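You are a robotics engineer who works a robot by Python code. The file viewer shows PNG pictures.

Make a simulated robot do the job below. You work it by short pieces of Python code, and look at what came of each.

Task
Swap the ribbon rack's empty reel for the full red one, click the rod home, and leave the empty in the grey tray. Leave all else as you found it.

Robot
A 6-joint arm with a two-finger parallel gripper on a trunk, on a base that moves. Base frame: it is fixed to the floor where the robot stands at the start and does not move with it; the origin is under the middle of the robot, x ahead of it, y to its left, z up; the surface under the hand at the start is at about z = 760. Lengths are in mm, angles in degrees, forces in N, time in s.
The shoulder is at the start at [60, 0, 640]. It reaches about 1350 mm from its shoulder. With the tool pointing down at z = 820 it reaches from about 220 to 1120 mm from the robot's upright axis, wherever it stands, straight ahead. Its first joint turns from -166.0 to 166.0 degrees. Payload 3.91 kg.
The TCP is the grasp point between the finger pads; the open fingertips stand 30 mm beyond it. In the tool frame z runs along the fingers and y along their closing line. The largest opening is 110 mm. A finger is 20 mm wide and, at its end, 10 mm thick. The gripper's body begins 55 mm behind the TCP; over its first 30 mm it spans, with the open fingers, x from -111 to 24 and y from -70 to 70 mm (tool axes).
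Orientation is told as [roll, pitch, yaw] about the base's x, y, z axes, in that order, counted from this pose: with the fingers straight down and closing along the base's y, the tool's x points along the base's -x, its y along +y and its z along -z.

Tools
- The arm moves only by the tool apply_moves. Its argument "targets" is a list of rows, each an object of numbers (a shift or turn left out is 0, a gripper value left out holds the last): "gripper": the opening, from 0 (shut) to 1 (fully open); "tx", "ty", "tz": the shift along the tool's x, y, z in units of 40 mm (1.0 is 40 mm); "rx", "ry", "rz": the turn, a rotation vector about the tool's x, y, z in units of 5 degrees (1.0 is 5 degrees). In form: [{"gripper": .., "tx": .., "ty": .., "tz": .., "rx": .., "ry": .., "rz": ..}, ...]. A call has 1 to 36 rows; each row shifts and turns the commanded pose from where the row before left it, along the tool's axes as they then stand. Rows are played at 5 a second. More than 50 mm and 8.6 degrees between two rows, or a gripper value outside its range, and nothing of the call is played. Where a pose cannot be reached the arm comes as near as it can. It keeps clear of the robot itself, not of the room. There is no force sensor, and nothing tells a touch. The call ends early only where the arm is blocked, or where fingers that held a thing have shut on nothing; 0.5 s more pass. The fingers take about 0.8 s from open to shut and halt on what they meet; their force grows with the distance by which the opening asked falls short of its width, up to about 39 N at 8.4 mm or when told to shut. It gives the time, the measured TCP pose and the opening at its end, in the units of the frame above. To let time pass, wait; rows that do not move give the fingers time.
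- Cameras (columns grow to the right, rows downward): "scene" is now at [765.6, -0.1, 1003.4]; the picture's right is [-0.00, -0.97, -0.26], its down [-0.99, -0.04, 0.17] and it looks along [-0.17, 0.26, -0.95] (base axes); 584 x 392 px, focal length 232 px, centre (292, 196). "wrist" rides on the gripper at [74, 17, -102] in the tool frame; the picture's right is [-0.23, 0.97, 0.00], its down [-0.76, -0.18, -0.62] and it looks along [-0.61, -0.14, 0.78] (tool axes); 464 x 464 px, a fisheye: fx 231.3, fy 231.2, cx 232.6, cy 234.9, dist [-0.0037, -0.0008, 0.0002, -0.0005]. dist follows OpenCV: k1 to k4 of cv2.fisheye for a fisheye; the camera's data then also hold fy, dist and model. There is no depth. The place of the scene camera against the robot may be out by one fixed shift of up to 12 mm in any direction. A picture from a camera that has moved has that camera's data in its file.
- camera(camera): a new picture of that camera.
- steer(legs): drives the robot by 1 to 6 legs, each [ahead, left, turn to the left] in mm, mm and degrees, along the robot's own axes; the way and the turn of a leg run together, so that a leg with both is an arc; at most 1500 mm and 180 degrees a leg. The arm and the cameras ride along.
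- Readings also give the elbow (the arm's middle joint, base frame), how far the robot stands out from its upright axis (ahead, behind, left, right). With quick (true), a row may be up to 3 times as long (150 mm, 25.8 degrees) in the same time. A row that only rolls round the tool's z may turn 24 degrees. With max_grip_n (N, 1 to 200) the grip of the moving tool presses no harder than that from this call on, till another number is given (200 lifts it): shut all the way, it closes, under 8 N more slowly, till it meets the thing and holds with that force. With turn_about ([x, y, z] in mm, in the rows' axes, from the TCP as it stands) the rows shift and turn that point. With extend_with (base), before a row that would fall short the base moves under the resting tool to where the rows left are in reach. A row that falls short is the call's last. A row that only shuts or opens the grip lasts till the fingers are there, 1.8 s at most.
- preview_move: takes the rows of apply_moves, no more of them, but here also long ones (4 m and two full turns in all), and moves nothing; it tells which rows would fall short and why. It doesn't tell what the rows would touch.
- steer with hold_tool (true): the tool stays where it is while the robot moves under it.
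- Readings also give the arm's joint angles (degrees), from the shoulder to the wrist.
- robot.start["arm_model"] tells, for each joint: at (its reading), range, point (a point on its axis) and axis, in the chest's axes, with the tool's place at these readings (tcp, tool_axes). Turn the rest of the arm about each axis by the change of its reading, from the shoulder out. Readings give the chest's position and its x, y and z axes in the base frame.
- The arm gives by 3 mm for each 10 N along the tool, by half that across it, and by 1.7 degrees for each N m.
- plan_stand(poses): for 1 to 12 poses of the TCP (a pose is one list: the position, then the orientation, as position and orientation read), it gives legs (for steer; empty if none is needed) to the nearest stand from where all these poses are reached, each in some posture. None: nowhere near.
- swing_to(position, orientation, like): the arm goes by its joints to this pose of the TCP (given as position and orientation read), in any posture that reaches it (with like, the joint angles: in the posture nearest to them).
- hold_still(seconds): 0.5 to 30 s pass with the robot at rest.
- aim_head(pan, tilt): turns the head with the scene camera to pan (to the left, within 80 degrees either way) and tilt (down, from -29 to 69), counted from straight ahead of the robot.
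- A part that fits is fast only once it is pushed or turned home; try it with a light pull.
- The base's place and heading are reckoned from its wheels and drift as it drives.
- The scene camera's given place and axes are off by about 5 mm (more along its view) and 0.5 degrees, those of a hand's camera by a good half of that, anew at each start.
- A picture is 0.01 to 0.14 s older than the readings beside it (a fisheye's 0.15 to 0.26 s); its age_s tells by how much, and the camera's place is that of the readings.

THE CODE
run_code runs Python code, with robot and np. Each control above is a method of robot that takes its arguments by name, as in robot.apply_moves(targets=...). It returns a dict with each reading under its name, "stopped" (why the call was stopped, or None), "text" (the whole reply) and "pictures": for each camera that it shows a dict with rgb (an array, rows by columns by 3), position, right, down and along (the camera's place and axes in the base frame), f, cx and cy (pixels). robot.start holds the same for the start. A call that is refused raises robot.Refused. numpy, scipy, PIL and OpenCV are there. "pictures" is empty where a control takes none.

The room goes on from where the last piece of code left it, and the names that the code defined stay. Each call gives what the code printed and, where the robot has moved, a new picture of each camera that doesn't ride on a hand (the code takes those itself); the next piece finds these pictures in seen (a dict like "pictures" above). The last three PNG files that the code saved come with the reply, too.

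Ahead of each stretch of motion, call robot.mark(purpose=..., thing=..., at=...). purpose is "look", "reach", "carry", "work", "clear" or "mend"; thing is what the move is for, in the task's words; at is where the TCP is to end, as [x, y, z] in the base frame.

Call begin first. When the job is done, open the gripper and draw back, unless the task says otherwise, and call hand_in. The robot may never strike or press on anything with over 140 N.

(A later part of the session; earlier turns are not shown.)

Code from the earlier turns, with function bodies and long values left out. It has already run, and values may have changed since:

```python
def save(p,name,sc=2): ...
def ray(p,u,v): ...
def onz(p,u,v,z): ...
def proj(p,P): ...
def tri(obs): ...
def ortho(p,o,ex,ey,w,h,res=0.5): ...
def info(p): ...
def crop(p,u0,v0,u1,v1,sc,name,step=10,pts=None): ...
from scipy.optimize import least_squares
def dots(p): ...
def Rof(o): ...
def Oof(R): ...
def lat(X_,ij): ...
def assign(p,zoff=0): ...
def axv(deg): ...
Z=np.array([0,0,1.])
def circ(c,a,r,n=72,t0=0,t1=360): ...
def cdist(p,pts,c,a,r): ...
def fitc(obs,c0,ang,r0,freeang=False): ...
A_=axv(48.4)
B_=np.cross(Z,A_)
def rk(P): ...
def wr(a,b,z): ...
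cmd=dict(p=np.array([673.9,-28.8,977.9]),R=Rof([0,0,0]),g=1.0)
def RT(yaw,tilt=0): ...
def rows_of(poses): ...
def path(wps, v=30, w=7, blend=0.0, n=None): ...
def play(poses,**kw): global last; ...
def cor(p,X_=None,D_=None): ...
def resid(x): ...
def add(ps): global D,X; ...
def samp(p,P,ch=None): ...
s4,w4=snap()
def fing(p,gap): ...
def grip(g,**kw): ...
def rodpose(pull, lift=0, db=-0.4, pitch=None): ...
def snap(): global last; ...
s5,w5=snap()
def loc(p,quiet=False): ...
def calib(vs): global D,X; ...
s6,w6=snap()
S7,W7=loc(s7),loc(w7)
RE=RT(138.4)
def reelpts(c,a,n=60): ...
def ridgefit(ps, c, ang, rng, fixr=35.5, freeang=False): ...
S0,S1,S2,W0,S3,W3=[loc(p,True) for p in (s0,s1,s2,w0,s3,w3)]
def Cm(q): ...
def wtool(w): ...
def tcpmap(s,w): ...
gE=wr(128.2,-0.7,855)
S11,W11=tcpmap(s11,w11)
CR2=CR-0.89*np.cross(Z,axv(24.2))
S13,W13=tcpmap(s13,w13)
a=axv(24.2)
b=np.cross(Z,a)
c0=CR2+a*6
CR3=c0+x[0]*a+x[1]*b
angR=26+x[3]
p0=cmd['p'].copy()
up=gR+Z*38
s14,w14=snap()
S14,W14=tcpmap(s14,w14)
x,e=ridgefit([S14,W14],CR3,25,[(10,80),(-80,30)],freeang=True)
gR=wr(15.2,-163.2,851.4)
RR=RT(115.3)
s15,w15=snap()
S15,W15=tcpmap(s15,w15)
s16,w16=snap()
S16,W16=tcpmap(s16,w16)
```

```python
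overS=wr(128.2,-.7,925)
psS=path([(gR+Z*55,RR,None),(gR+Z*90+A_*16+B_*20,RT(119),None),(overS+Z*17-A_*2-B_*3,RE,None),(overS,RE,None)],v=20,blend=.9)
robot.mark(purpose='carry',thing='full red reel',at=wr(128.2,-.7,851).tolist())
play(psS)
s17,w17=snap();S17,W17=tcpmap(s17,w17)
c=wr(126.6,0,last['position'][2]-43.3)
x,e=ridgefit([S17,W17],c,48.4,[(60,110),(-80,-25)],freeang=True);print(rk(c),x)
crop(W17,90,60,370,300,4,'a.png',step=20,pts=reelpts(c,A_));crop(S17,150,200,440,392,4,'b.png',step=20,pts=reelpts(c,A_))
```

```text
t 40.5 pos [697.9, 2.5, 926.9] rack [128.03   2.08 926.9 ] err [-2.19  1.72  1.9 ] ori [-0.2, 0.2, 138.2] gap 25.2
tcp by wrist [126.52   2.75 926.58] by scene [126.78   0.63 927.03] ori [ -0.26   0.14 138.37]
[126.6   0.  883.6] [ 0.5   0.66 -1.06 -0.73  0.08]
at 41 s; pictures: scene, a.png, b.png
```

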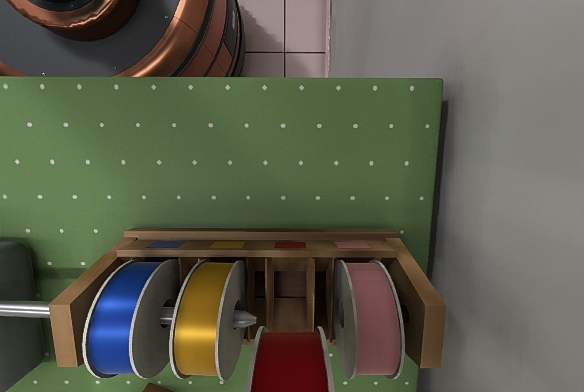

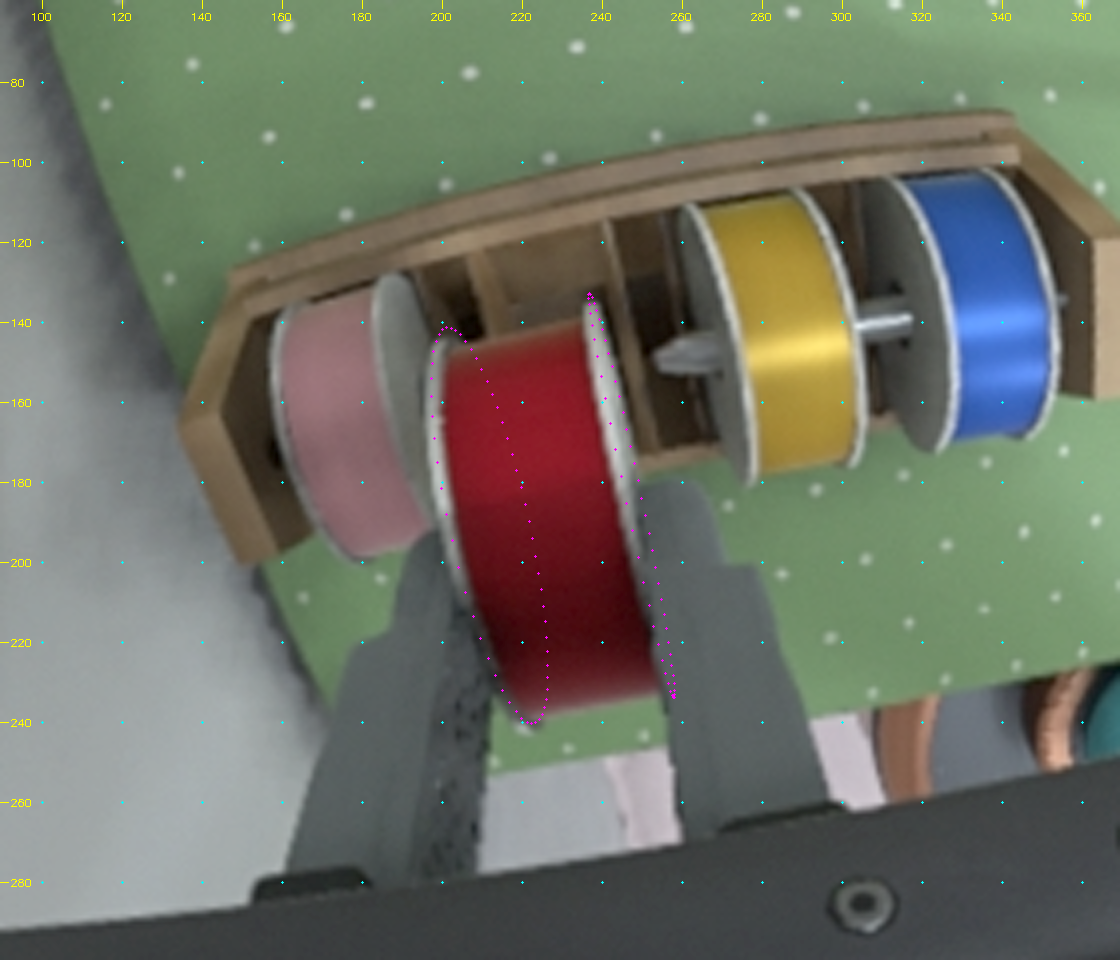

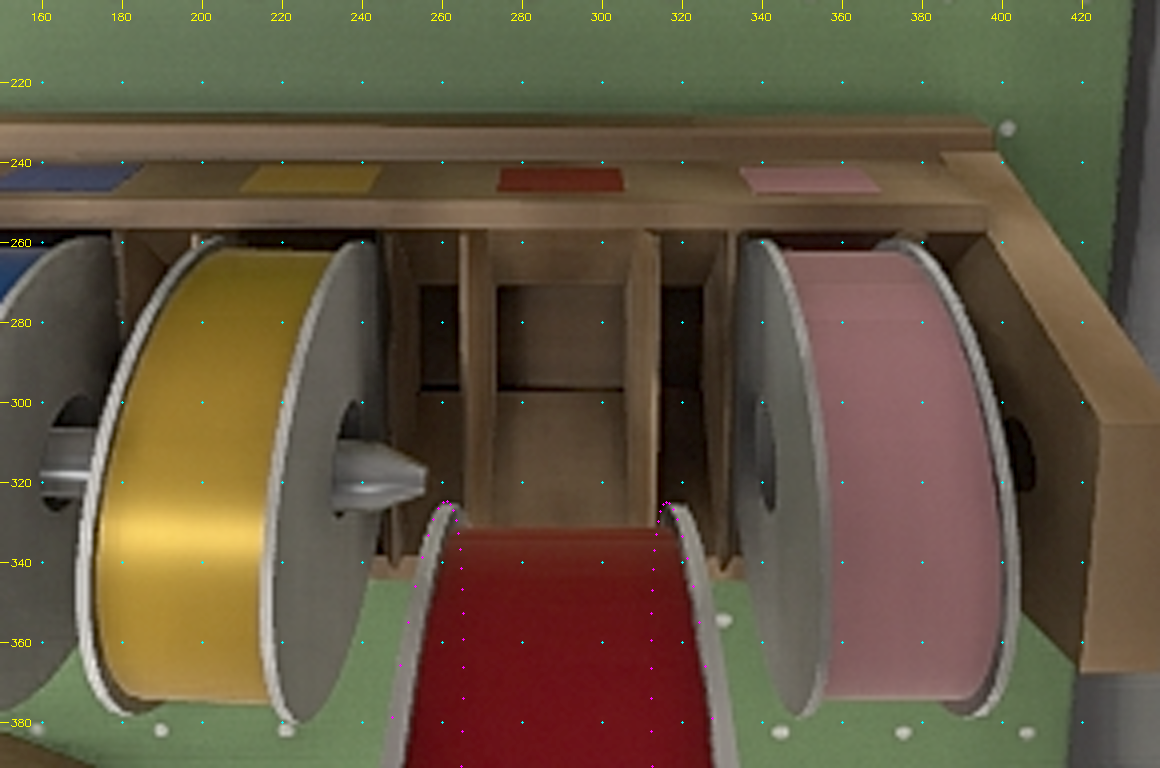

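```python
robot.mark(purpose='carry',thing='full red reel',at=wr(127.8,-1.8,852.2).tolist())
play([(wr(127.8,-1.8,z),RT(138.6),None) for z in (917,903,888,875,865,858,854,852.2)])
s18,w18=snap();S18,W18=tcpmap(s18,w18)
c=wr(126.6,-.5,810.3)
x,e=ridgefit([S18,W18],c,48.4,[(60,110),(-80,-25)],freeang=True);print(rk(c),x)
crop(W18,90,60,370,300,4,'a.png',step=20,pts=reelpts(c,A_));crop(S18,150,250,440,392,4,'b.png',step=20,pts=reelpts(c,A_))
# resting knob, from the pictures taken at the tray
crop(S11,380,280,584,392,6,'c.png',step=10)
```

```text
t 42.4 pos [697.8, 1.7, 856.1] rack [127.37   1.62 856.1 ] err [-2.85  1.95  3.9 ] ori [-0.2, -0.1, 138.8] gap 25.2
tcp by wrist [125.88   1.94 855.1 ] by scene [125.51  -0.18 854.76] ori [ -0.25   0.06 138.86]
[126.6  -0.5 810.3] [-0.69  0.28  0.8   1.2   0.05]
at 42 s; pictures: scene, a.png, b.png, c.png
```

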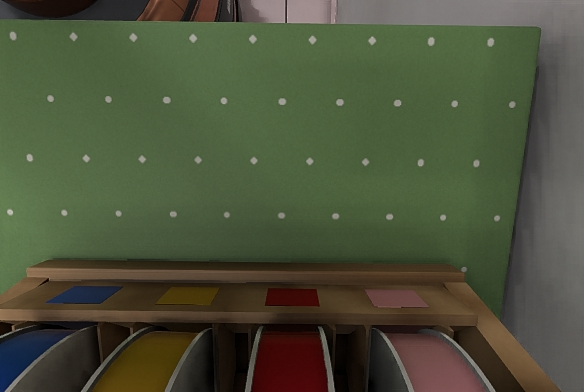

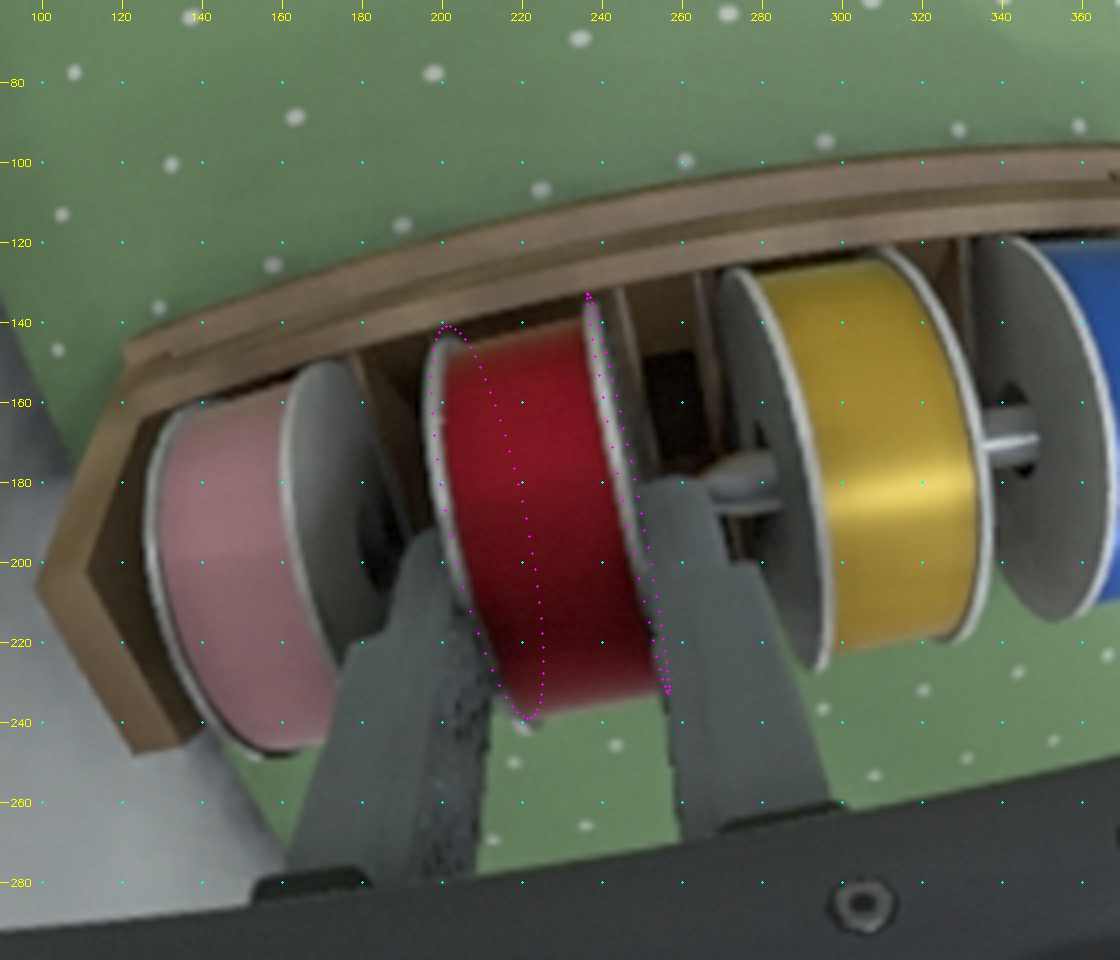

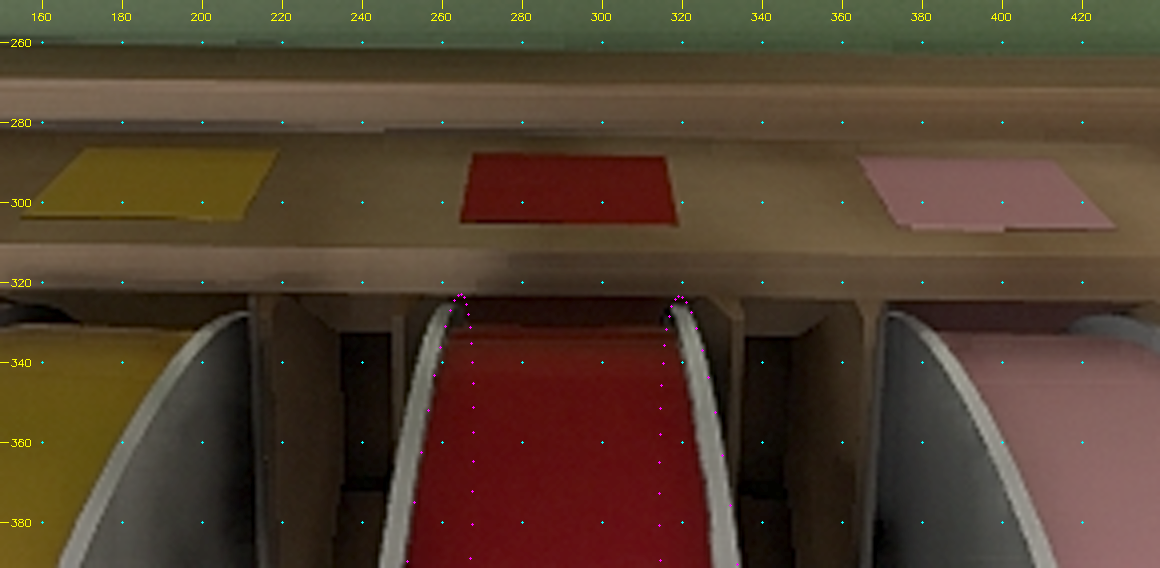

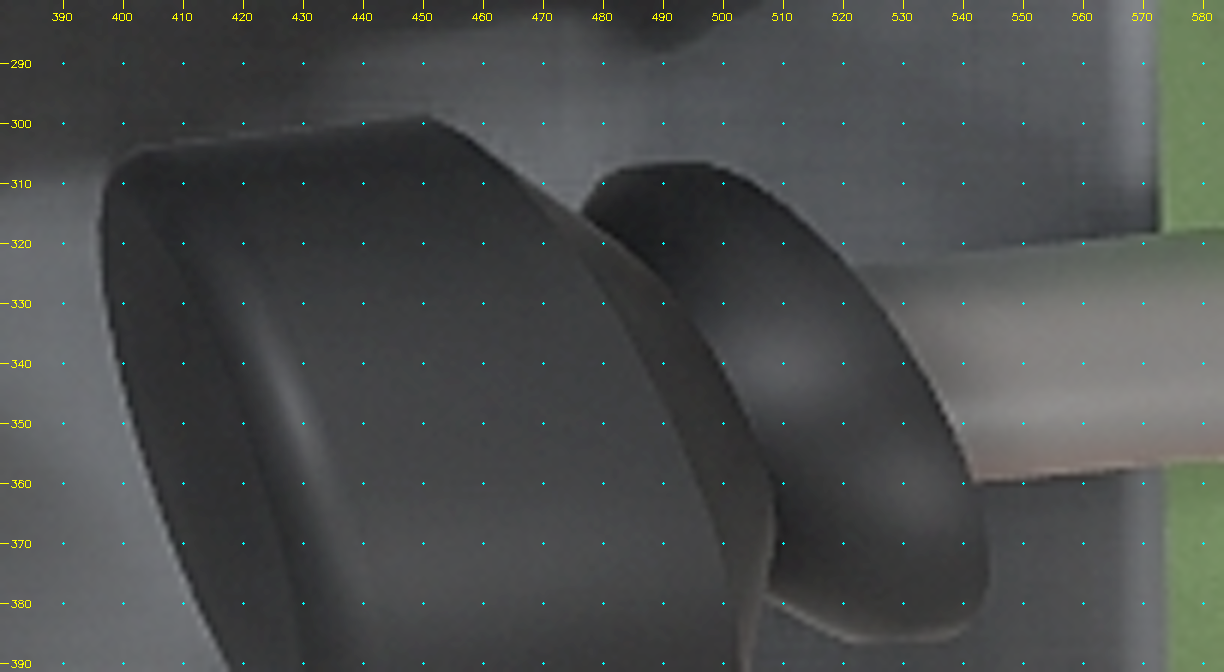

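```python
x,e=fitc([(W7,[(204.5,193),(210,180),(222,173.5),(232,172.5),(243,176),(248,186),(240,200),(225,205.5)]),(S11,[(397,318),(400,348),(408,372),(417,390),(402,305),(412,316),(425,342),(434,370)])],wr(-157,0,805),48.4,14.5);print(rk(x[:3]),x[3],e)
robot.mark(purpose='clear',thing='full red reel',at=wr(127.8,-1.8,900).tolist())
grip(0.305)
RK2=RT(48.4,17.5)
kc=wr(-149.5,-1.5,805)
preK=kc-RK2[:,2]*21+Z*42
psK=path([(wr(127.8,-1.8,905),RT(138.6),None),(wr(100,-1.8,918),RT(131,0),None),(wr(-20,-1.5,918),RT(92,8),None),(preK+Z*38+A_*4,RT(50,17.5),None),(preK,RK2,None)],v=34,w=7.5,blend=.7)
psK[6]=(psK[6][0],psK[6][1],0.335)
for q in psK: print(rk(q[0]),Oof(q[1]))
robot.mark(purpose='reach',thing='rod',at=(preK-Z*42).tolist())
play(psK)
s19,w19=snap();S19,W19=tcpmap(s19,w19)
pts=np.vstack([circ(x[:3],A_,14.5,40),[wr(-103,b,799) for b in range(-80,30,5)],[wr(a,33,799) for a in range(-240,-105,5)]])
crop(W19,60,20,360,290,4,'a.png',pts=pts,step=20)
```

```text
[-157.89   -0.27  801.27] 14.311841409328707 1.1352649511566024
t 43.0 pos [697.9, 2.2, 855.7] rack [127.81   1.88 855.7 ] err [-2.75  2.45  3.5 ] ori [-0.1, -0.1, 138.8] gap 33.0
[127.8   -1.8  868.15] [  0.    0.  138.6]
[125.75  -1.8  893.68] [  0.    0.  138.6]
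[110.06  -1.8  912.57] [  0.     0.   133.71]
[ 87.01  -1.77 917.86] [ -0.26  -0.85 126.77]
[ 65.73  -1.71 918.  ] [ -0.56  -2.26 119.89]
[ 44.5   -1.66 918.  ] [ -0.69  -3.69 113.01]
[ 23.28  -1.61 918.  ] [ -0.64  -5.13 106.12]
[  2.05  -1.56 918.  ] [-0.41 -6.56 99.21]
[-19.23  -1.51 917.61] [-0.02 -7.95 92.27]
[-40.72  -1.5  915.96] [-0.47 -9.45 85.48]
[-62.28  -1.5  913.84] [ -0.78 -11.01  78.68]
[-83.85  -1.5  911.72] [ -0.9  -12.6   71.85]
[-105.41   -1.5   909.59] [ -0.83 -14.18  64.98]
[-126.97   -1.5   907.47] [ -0.56 -15.75  58.06]
[-146.08   -1.5   901.37] [ -0.09 -17.27  51.07]
[-154.15   -1.5   882.89] [  0.   -17.5   49.07]
[-155.81   -1.5   867.03] [  0.  -17.5  48.4]
t 46.9 pos [511.0, -211.8, 870.1] rack [-156.31   -0.44  870.1 ] err [-1.12  0.34  3.07] ori [0.3, -17.6, 48.1] gap 37.2
tcp by wrist [-156.79    0.4   869.69] by scene [-156.55    0.04  868.93] ori [  0.21 -17.4   48.75]
at 47 s; pictures: scene, a.png
```

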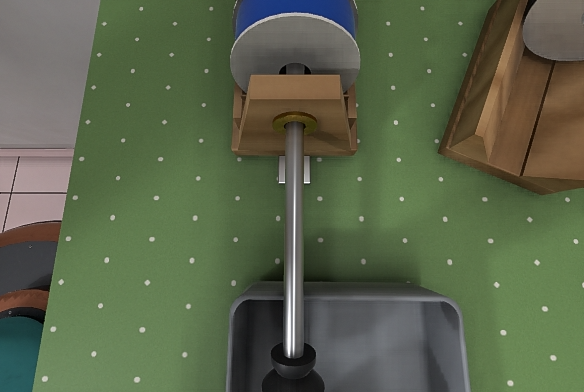

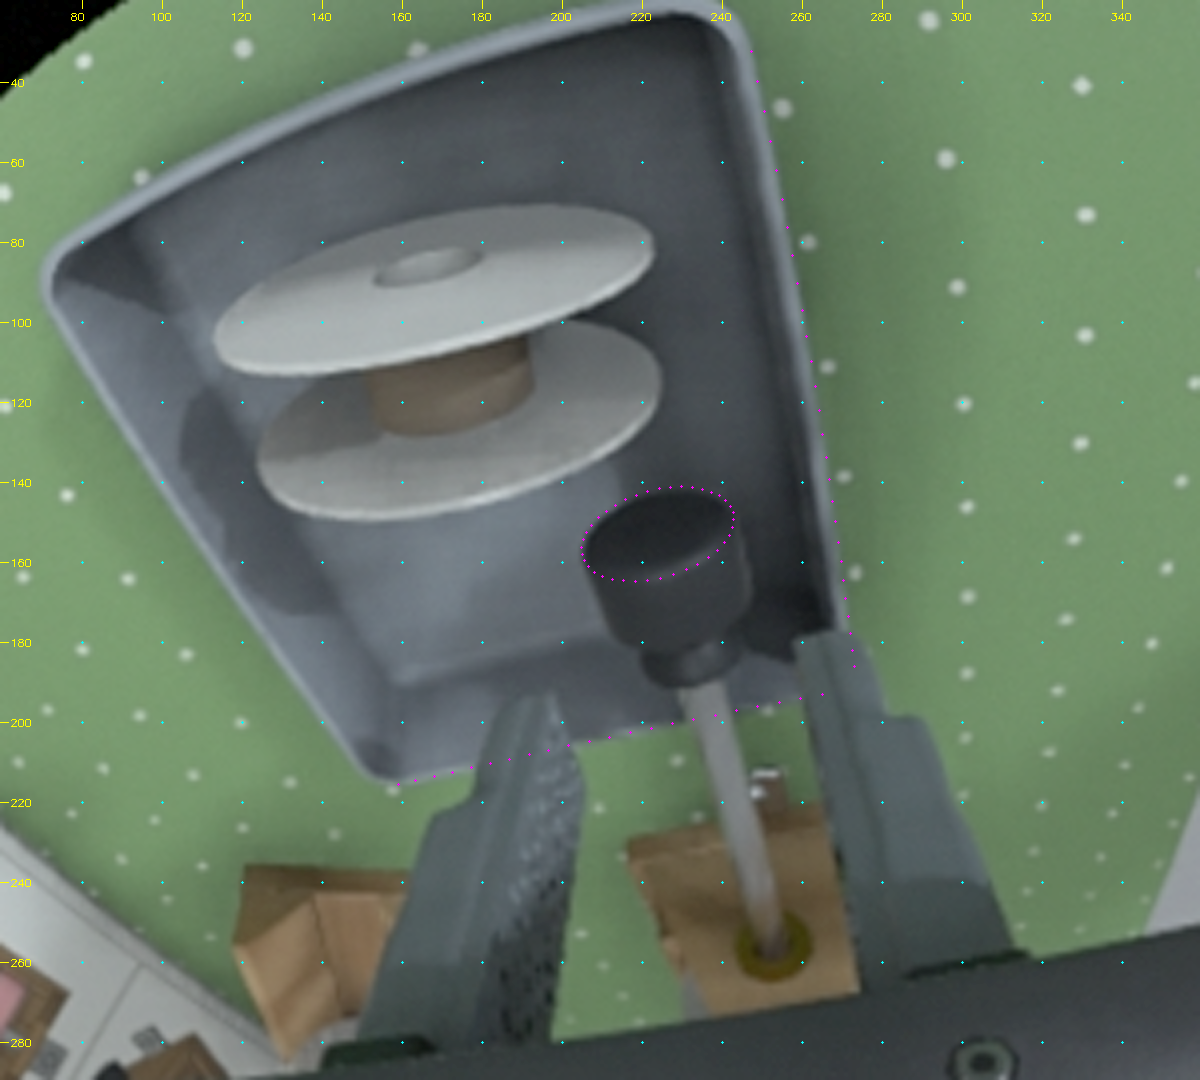

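```python
S4,W4=tcpmap(s4,w4);S5,W5=tcpmap(s5,w5);S6,W6=tcpmap(s6,w6)
def fitr(obs,c0,r):
    f=least_squares(lambda x:np.hstack([cdist(p,pts,x,A_,r) for p,pts in obs]),c0,diff_step=1e-4);return rk(f.x),np.sqrt(np.mean(f.fun**2))
print('home knob face',fitr([(W3,[(209.3,170),(212,161.5),(220,155.5),(231,153.2),(241,156.5),(245,163),(240,172.5),(225,178.5)]),(S2,[(289,219.3),(295,217.5),(302.5,199)]),(W0,[(123.5,107),(124.5,98),(129,91),(134,88.3)]),(W4,[(203,204),(208,191),(220,184),(233,182),(245,187),(250,198)])],wr(-45,0,811),14.6))
print('ring',fitr([(S6,[(265.5,88),(275,74),(295,69.5),(315,74.5),(325,88),(318,102),(272,102)]),(W5,[(234.5,253),(239,262.5),(247,265),(256,262),(260.3,252),(256,243.5)])],wr(-13.5,0,812),12))
print('rest knob',fitr([(W7,[(204.5,193),(210,180),(222,173.5),(232,172.5),(243,176)]),(S11,[(396.5,318),(400,348),(408,372),(417,390)]),(W19,[(205,158),(210,149),(220,143),(232,141.5),(241,145)])],wr(-157,0,802),14.6))
pts=np.vstack([circ(wr(-13.5,0,811.5),A_,12,40),circ(wr(-13.5,0,811.5),A_,6,20)])
crop(S19,260,100,330,150,12,'a.png',pts=pts);crop(W19,230,240,280,275,16,'b.png',pts=pts)
```

```text
tcp by wrist [-44.38   1.51 830.61] by scene [-44.49   2.05 831.57] ori [  0.1  -19.78  48.33]
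tcp by wrist [-94.07   0.46 833.09] by scene [-94.49   0.36 833.79] ori [  0.06 -21.45  48.37]
tcp by wrist [-157.38    0.77  831.32] by scene [-157.02    0.61  831.51] ori [  0.24 -20.18  48.38]
home knob face (array([-44.39,  -0.43, 810.98]), np.float64(0.4629498129924334))
ring (array([-13.75,  -0.98, 811.53]), np.float64(0.3281653782414485))
rest knob (array([-158.42,   -0.18,  803.21]), np.float64(0.5630090602456495))
at 47 s; pictures: a.png, b.png
```

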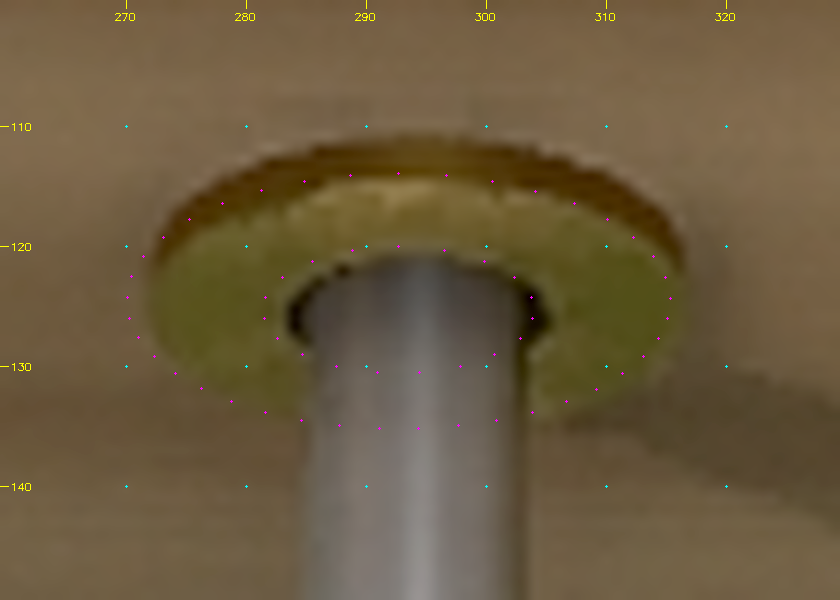

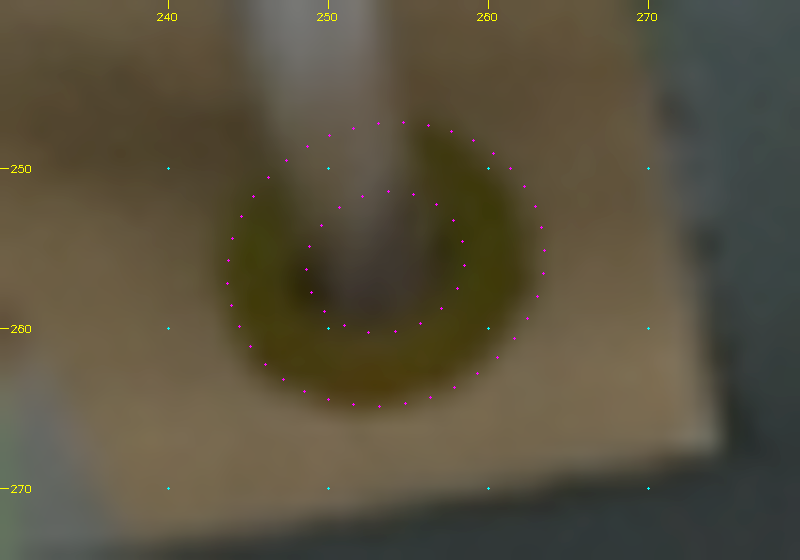

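```python
OFF=np.array([0.6,-2.4,-1.9])
def rodpose(pull,lift=0):
    # knob grip point relative to its home place
    ang=np.degrees(np.arctan2(max(lift-1,0) if lift>0 else lift,pull+31))
    R=RT(48.3,20+ang)
    return (wr(-37.2-pull+OFF[0],OFF[1],811+lift+OFF[2])-R[:,2]*21.4,R,None)
q=rodpose(114,-7.6)
robot.mark(purpose='reach',thing='rod',at=q[0].tolist())
play([(q[0]+Z*h,q[1],None) for h in (37,22,9,2,0)])
grip(0.0)
s20,w20=snap();S20,W20=tcpmap(s20,w20)
crop(W20,180,160,300,280,6,'a.png',step=10)
if 26<last['finger_gap']<31:
    robot.mark(purpose='work',thing='rod',at=rodpose(0)[0].tolist())
    play([rodpose(114,-4),rodpose(113,-.5),rodpose(109,.6),rodpose(102,1.5),rodpose(94,3),rodpose(87,4.3)])
    s21,w21=snap();S21,W21=tcpmap(s21,w21)
    crop(W21,180,160,300,280,6,'b.png',step=10);crop(W6,180,160,300,280,6,'c.png',step=10)
```

```text
t 48.3 pos [510.3, -213.4, 823.3] rack [-157.97   -0.98  823.3 ] err [-1.79  0.11  1.34] ori [0.0, -17.0, 48.2] gap 37.2
t 48.8 pos [510.2, -213.3, 823.1] rack [-157.96   -0.84  823.1 ] err [-1.89  0.21  1.14] ori [0.1, -17.0, 48.2] gap 28.4
tcp by wrist [-157.91   -0.19  822.77] by scene [-157.72   -0.19  823.21] ori [  0.11 -17.01  48.36]
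t 50.5 pos [527.1, -193.4, 835.6] rack [-131.86   -0.26  835.6 ] err [-1.84  1.13  2.3 ] ori [0.0, -21.5, 48.2] gap 28.4
tcp by wrist [-133.93   -0.02  833.67] by scene [-131.69   -0.28  835.03] ori [ -0.09 -21.3   48.32]
at 50 s; pictures: scene, a.png, b.png, c.png
```

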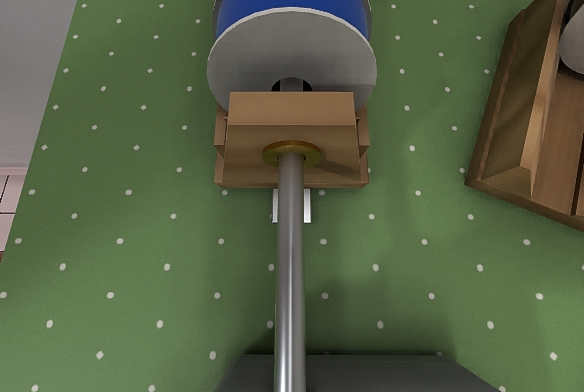

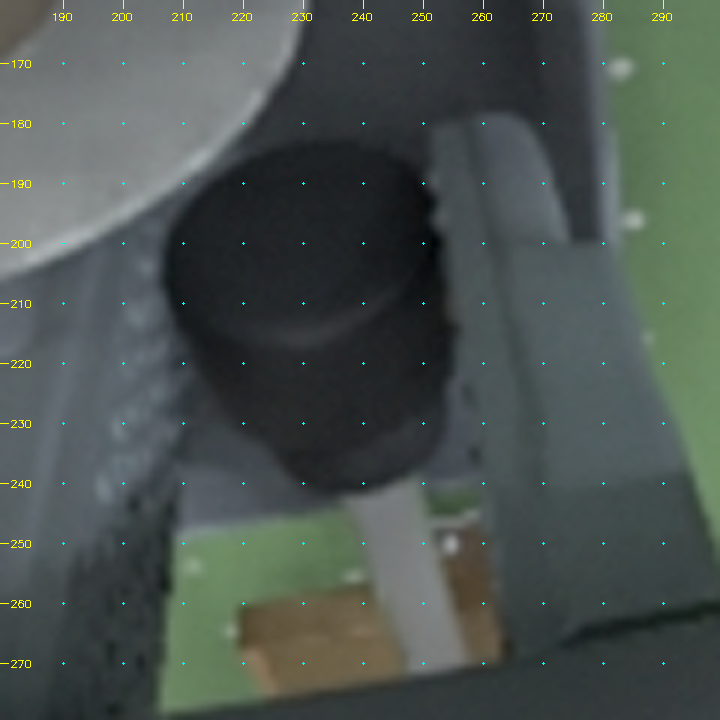

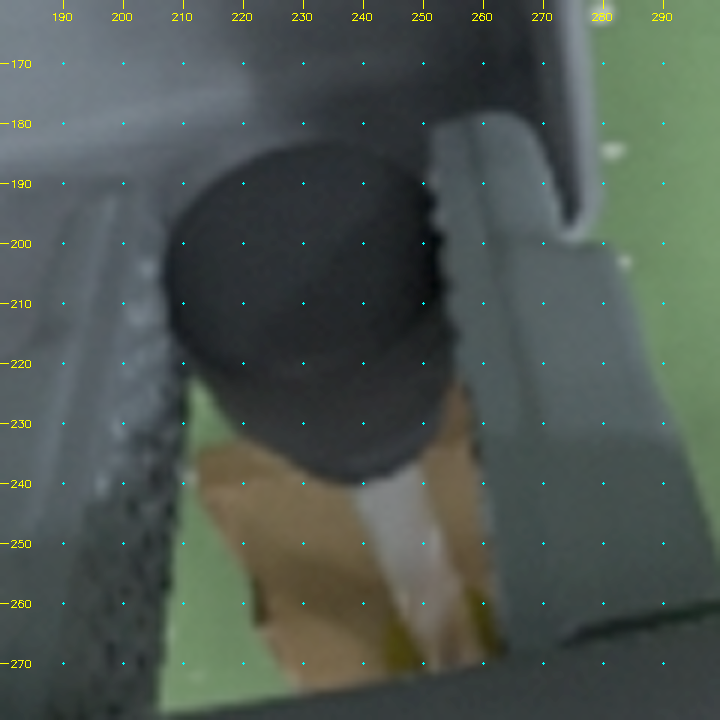

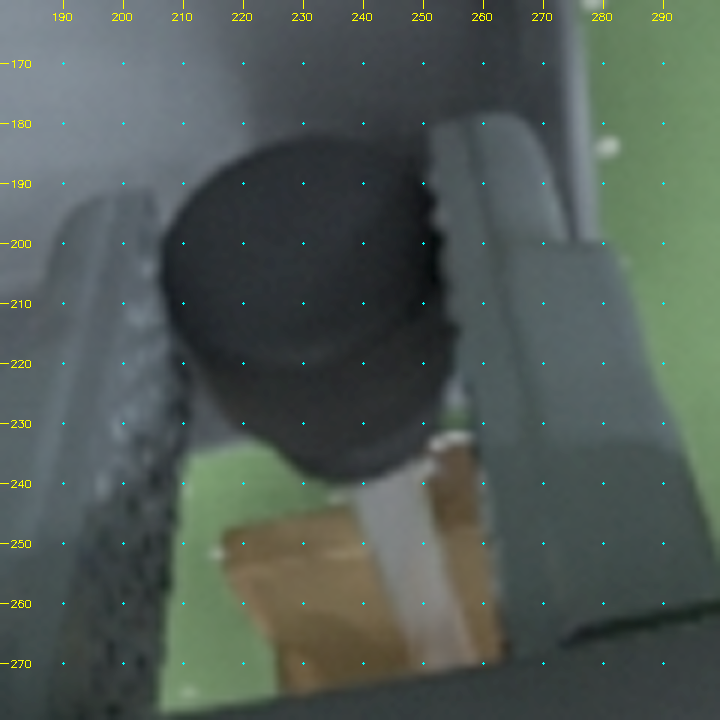

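```python
robot.mark(purpose='work',thing='rod',at=rodpose(0)[0].tolist())
play([rodpose(81,4.3),rodpose(72,4.2),rodpose(63,4.1),rodpose(56,3.8),rodpose(50,1.8),rodpose(42,.4),rodpose(32,0),rodpose(24,0),rodpose(20,0)])
s22,w22=snap();S22,W22=tcpmap(s22,w22)
pts=np.vstack([[wr(-103,b,799) for b in range(-80,30,5)],[wr(a,33,799) for a in range(-240,-105,5)],circ(wr(-64.4,-.6,811.2),A_,14.6,40)])
crop(W22,60,20,360,290,4,'a.png',pts=pts,step=20)
crop(S22,150,0,440,392,3,'b.png',pts=np.vstack([reelpts(wr(30.5+48*i,-.6,810.3),A_) for i in range(3)]),step=20)
```

```text
t 52.6 pos [571.1, -143.8, 832.5] rack [-65.56  -0.23 832.5 ] err [-2.7   0.21  3.29] ori [0.1, -20.2, 48.1] gap 28.4
tcp by wrist [-66.63   0.02 830.71] by scene [-64.5   -0.15 831.12] ori [  0.16 -20.16  48.19]
at 53 s; pictures: scene, a.png, b.png
```

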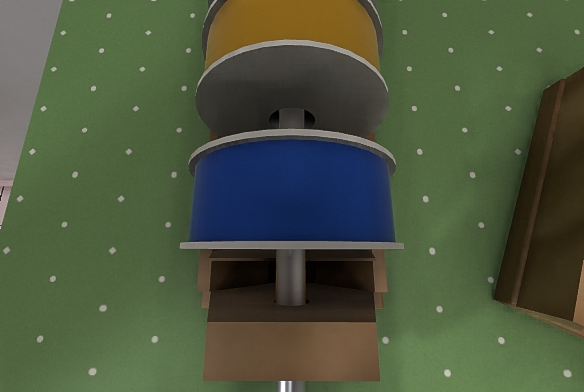

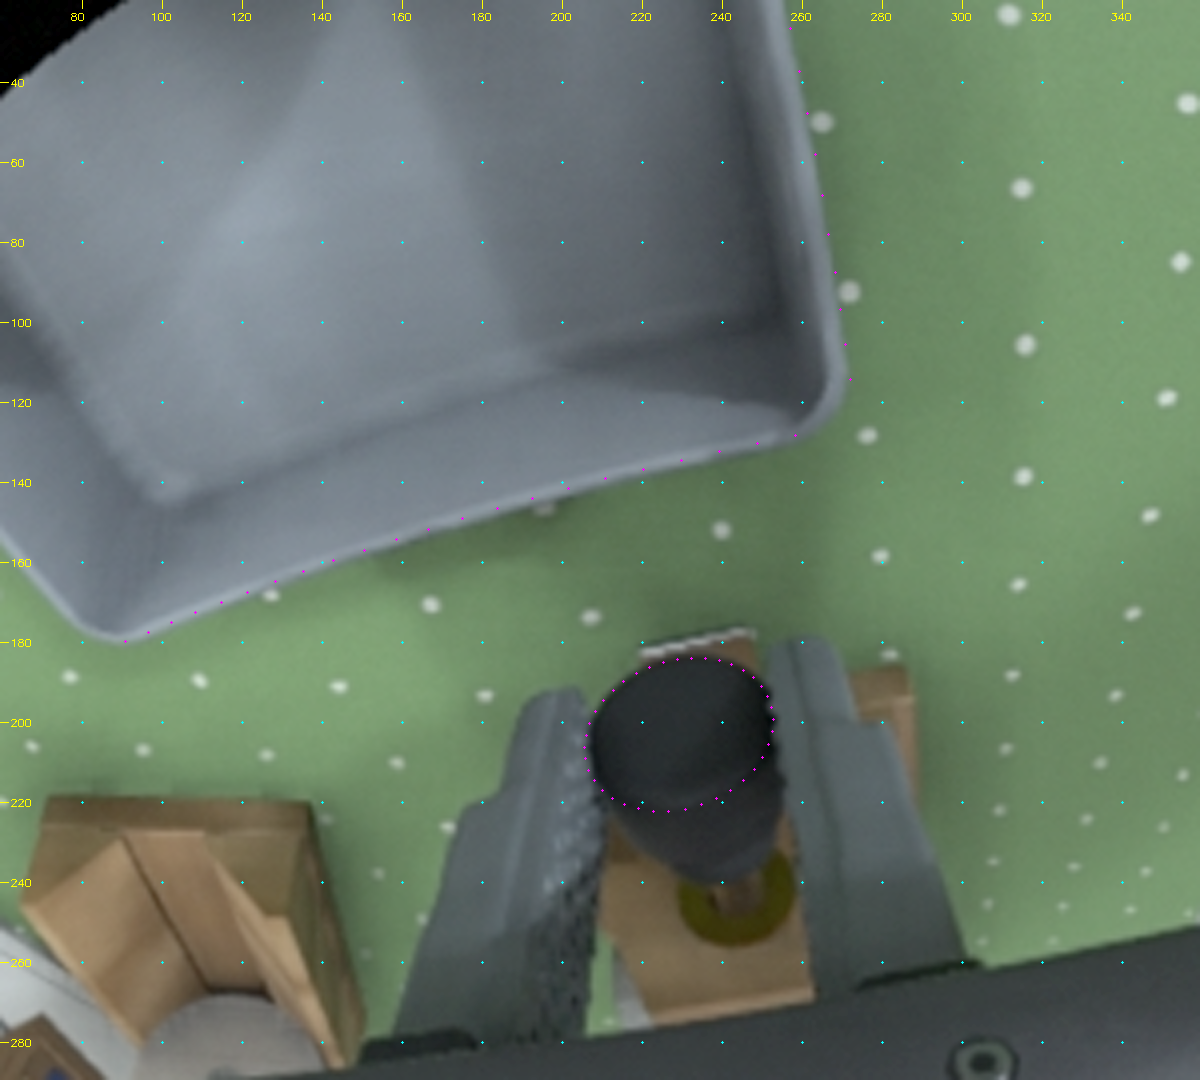

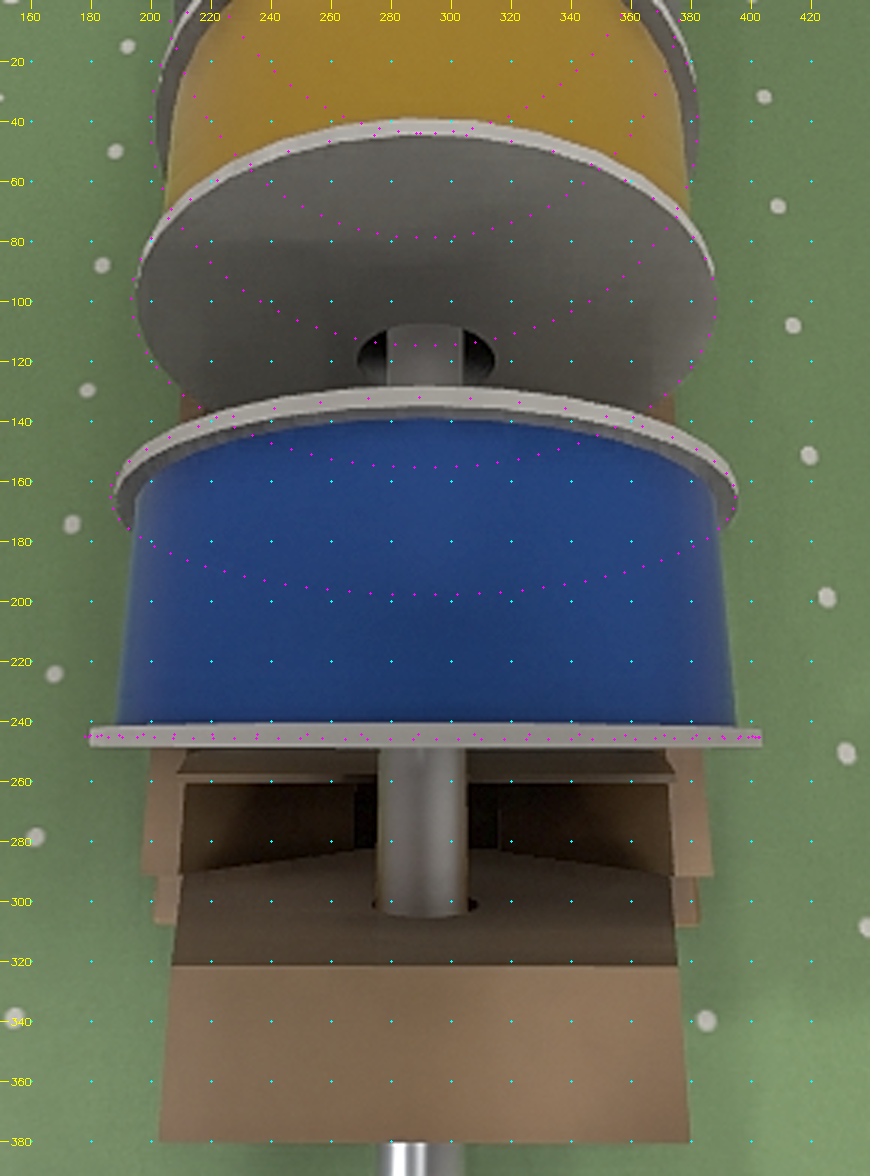

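```python
robot.mark(purpose='work',thing='rod',at=rodpose(0)[0].tolist())
def rp(pull): 
    q=rodpose(pull,0);return (q[0]-Z*.4,q[1],None)
play([rp(x) for x in (17,13,9,5,2,-1,-3,-4)])
s23,w23=snap();S23,W23=tcpmap(s23,w23)
pts=np.vstack([circ(wr(-44.4,-.5,811),A_,14.6,40),circ(wr(-13.7,-.8,811.5),A_,12,30)])
crop(W23,180,160,300,280,8,'a.png',pts=pts);crop(W4,180,160,300,280,8,'b.png',pts=pts)
```

```text
t 54.4 pos [584.7, -129.9, 832.6] rack [-46.13  -1.17 832.6 ] err [-5.03 -3.84  3.79] ori [0.1, -19.9, 48.3] gap 28.4
tcp by wrist [-45.87  -0.57 831.1 ] by scene [-45.38  -0.76 831.44] ori [  0.06 -19.91  48.35]
at 54 s; pictures: scene, a.png, b.png
```

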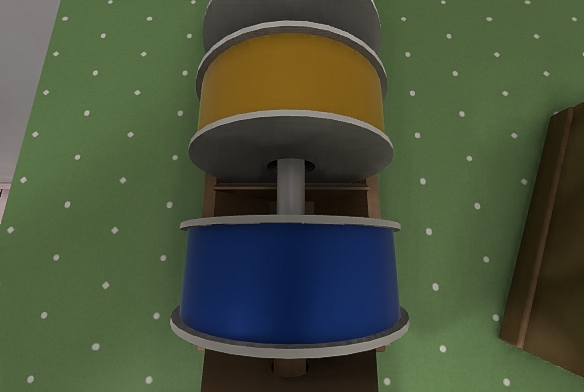

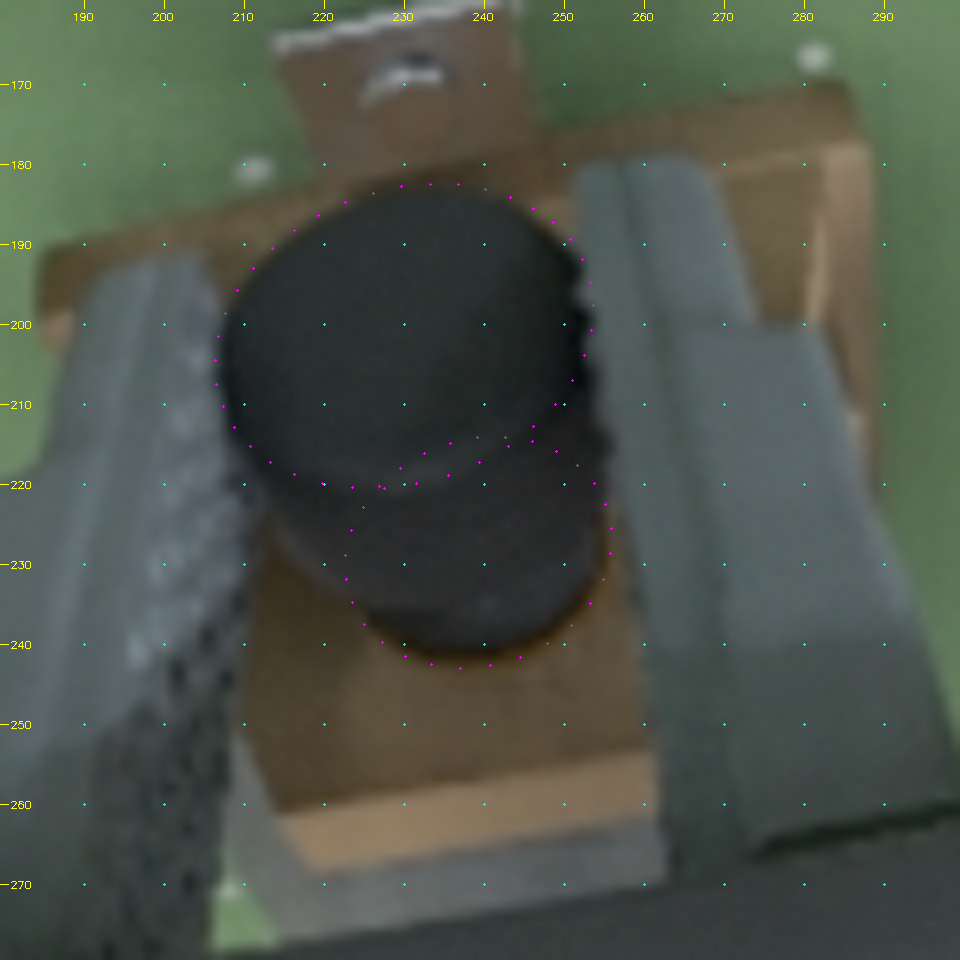

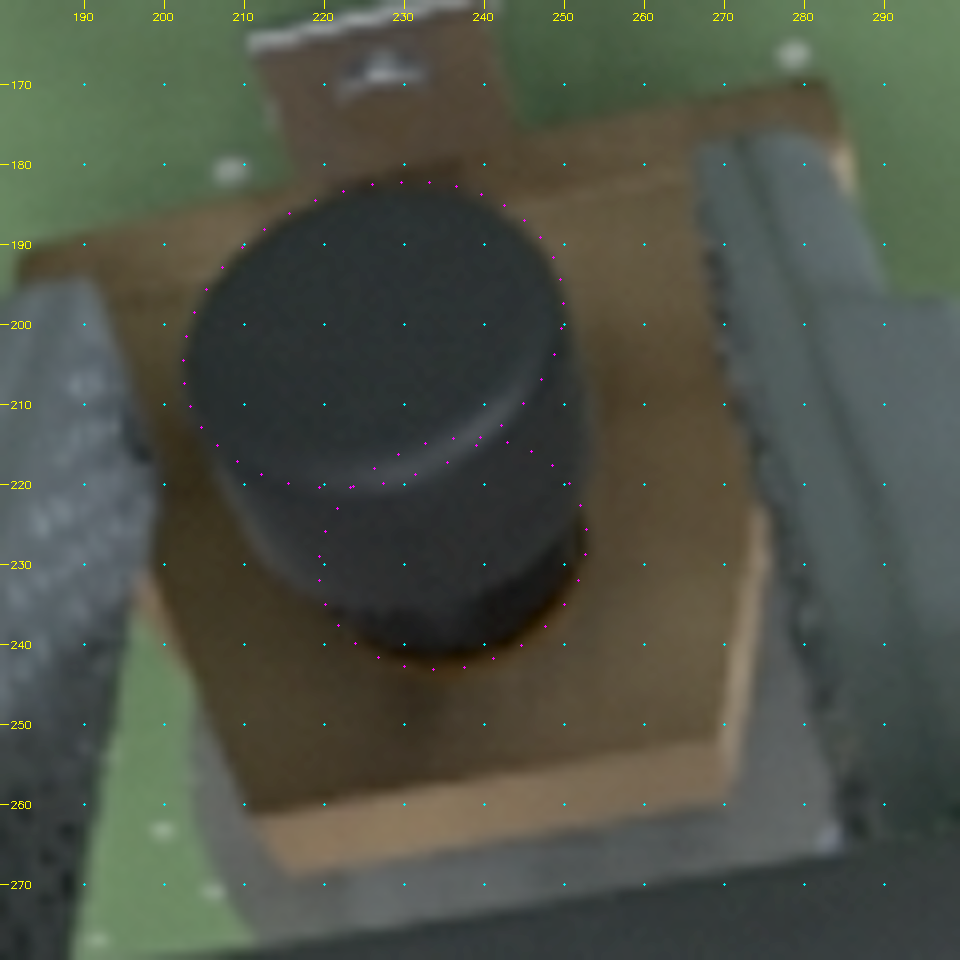

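```python
robot.mark(purpose='work',thing='rod',at=rp(2.6)[0].tolist())
play([rp(x) for x in (-1.5,1,2.6,2.6)])
s24,w24=snap();S24,W24=tcpmap(s24,w24)
crop(W24,180,160,300,280,8,'a.png',pts=pts)
for p in (s23,s24):
    g=p['rgb'][:,285:300,0].astype(float).mean(1)
    print([round(float(np.average(np.arange(a,b),weights=np.clip(g[a:b]-110,0,None))),2) for a,b in ((205,232),(340,365))])
```

```text
t 55.4 pos [584.6, -129.9, 832.5] rack [-46.2  -1.1 832.5] err [-0.75  1.09  3.69] ori [0.1, -20.1, 48.2] gap 28.4
tcp by wrist [-45.9   -0.53 831.04] by scene [-45.6   -0.72 831.54] ori [  0.01 -20.05  48.33]
Traceback (most recent call last):
  File "code41", line 8, in <module>
    print([round(float(np.average(np.arange(a,b),weights=np.clip(g[a:b]-110,0,None))),2) for a,b in ((205,232),(340,365))])
                       ~~~~~~~~~~^^^^^^^^^^^^^^^^^^^^^^^^^^^^^^^^^^^^^^^^^^^^^^^^^^^
ZeroDivisionError: Weights sum to zero, can't be normalized
at 55 s; pictures: scene, a.png
```

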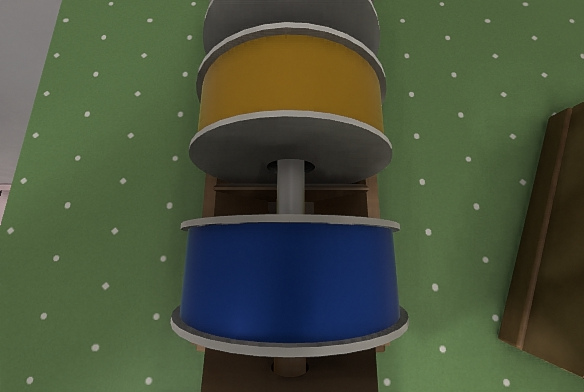

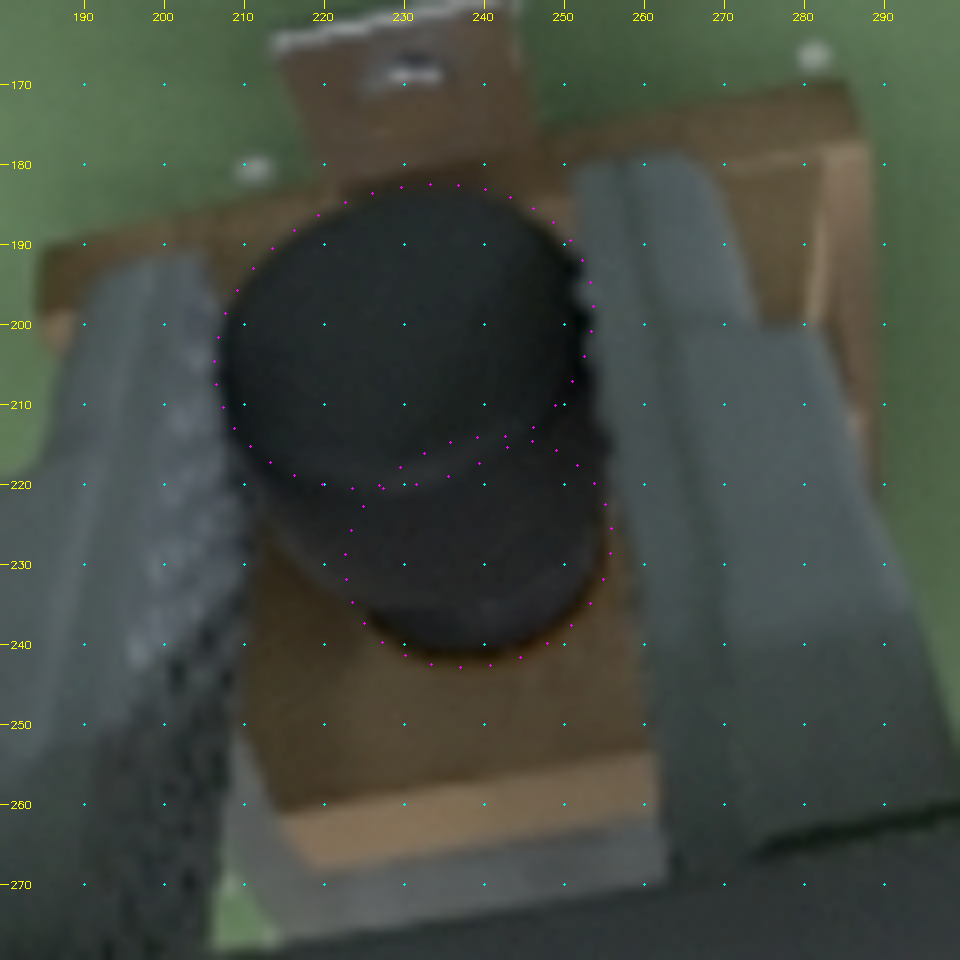

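```python
robot.mark(purpose='work',thing='rod',at=rp(3.9)[0].tolist())
play([rp(3.9),rp(3.9)])
s25,w25=snap();S25,W25=tcpmap(s25,w25);print('cmd',rk(cmd['p']))
crop(W25,180,160,300,280,8,'a.png',pts=pts)
for S in (S23,S24,S25): print(rk(S['position']))
```

```text
t 56.3 pos [582.7, -132.6, 831.5] rack [-49.48  -1.47 831.5 ] err [-1.79 -0.63  2.69] ori [0.1, -20.2, 48.2] gap 28.4
tcp by wrist [-47.41   0.02 830.14] by scene [-48.89   0.02 830.71] ori [  0.06 -20.24  48.26]
cmd [-47.82  -2.39 828.81]
[ 37.11  -1.67 893.22]
[ 36.74  -1.63 893.52]
[ 33.24  -1.02 892.96]
at 56 s; pictures: scene, a.png
```

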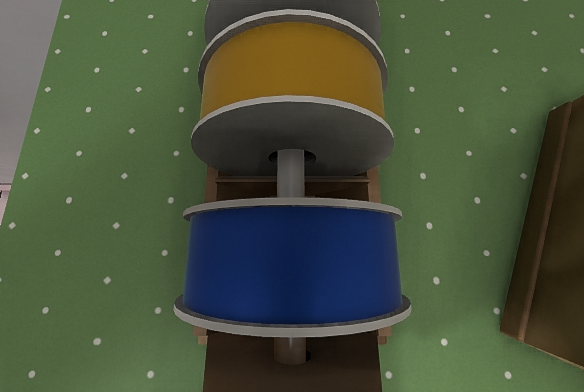

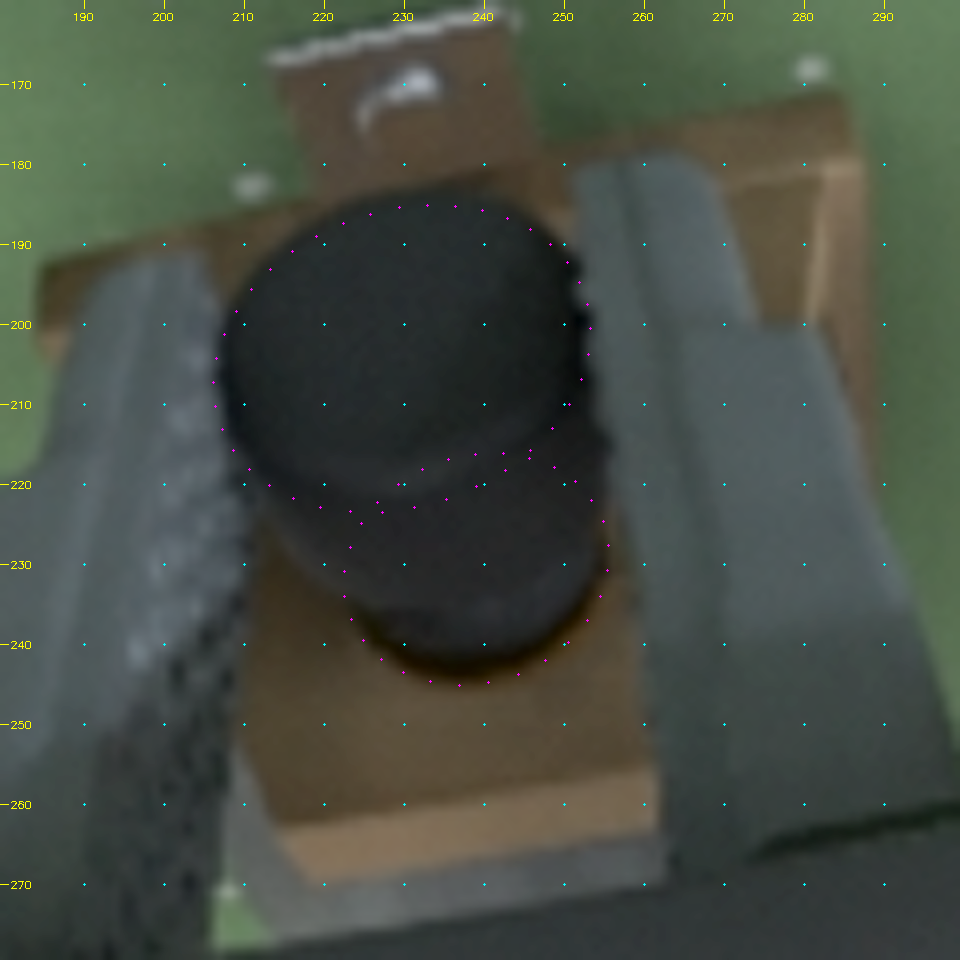

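```python
robot.mark(purpose='work',thing='rod',at=rp(0)[0].tolist())
play([rp(x) for x in (2,-1,-3.5,-5)])
s26,w26=snap();S26,W26=tcpmap(s26,w26);print('cmd',rk(cmd['p']))
crop(W26,180,160,300,280,8,'a.png',pts=pts)
for S in (S23,S24,S25,S26): print(rk(S['position']))
```

```text
t 57.3 pos [584.7, -129.9, 832.9] rack [-46.13  -1.17 832.9 ] err [-5.7  -4.59  4.09] ori [0.2, -19.6, 48.2] gap 28.4
tcp by wrist [-45.81  -0.54 831.1 ] by scene [-45.29  -0.73 831.39] ori [  0.06 -19.82  48.26]
cmd [-38.92  -2.39 828.81]
[ 37.11  -1.67 893.22]
[ 36.74  -1.63 893.52]
[ 33.24  -1.02 892.96]
[ 37.29  -1.76 893.05]
at 57 s; pictures: scene, a.png
```

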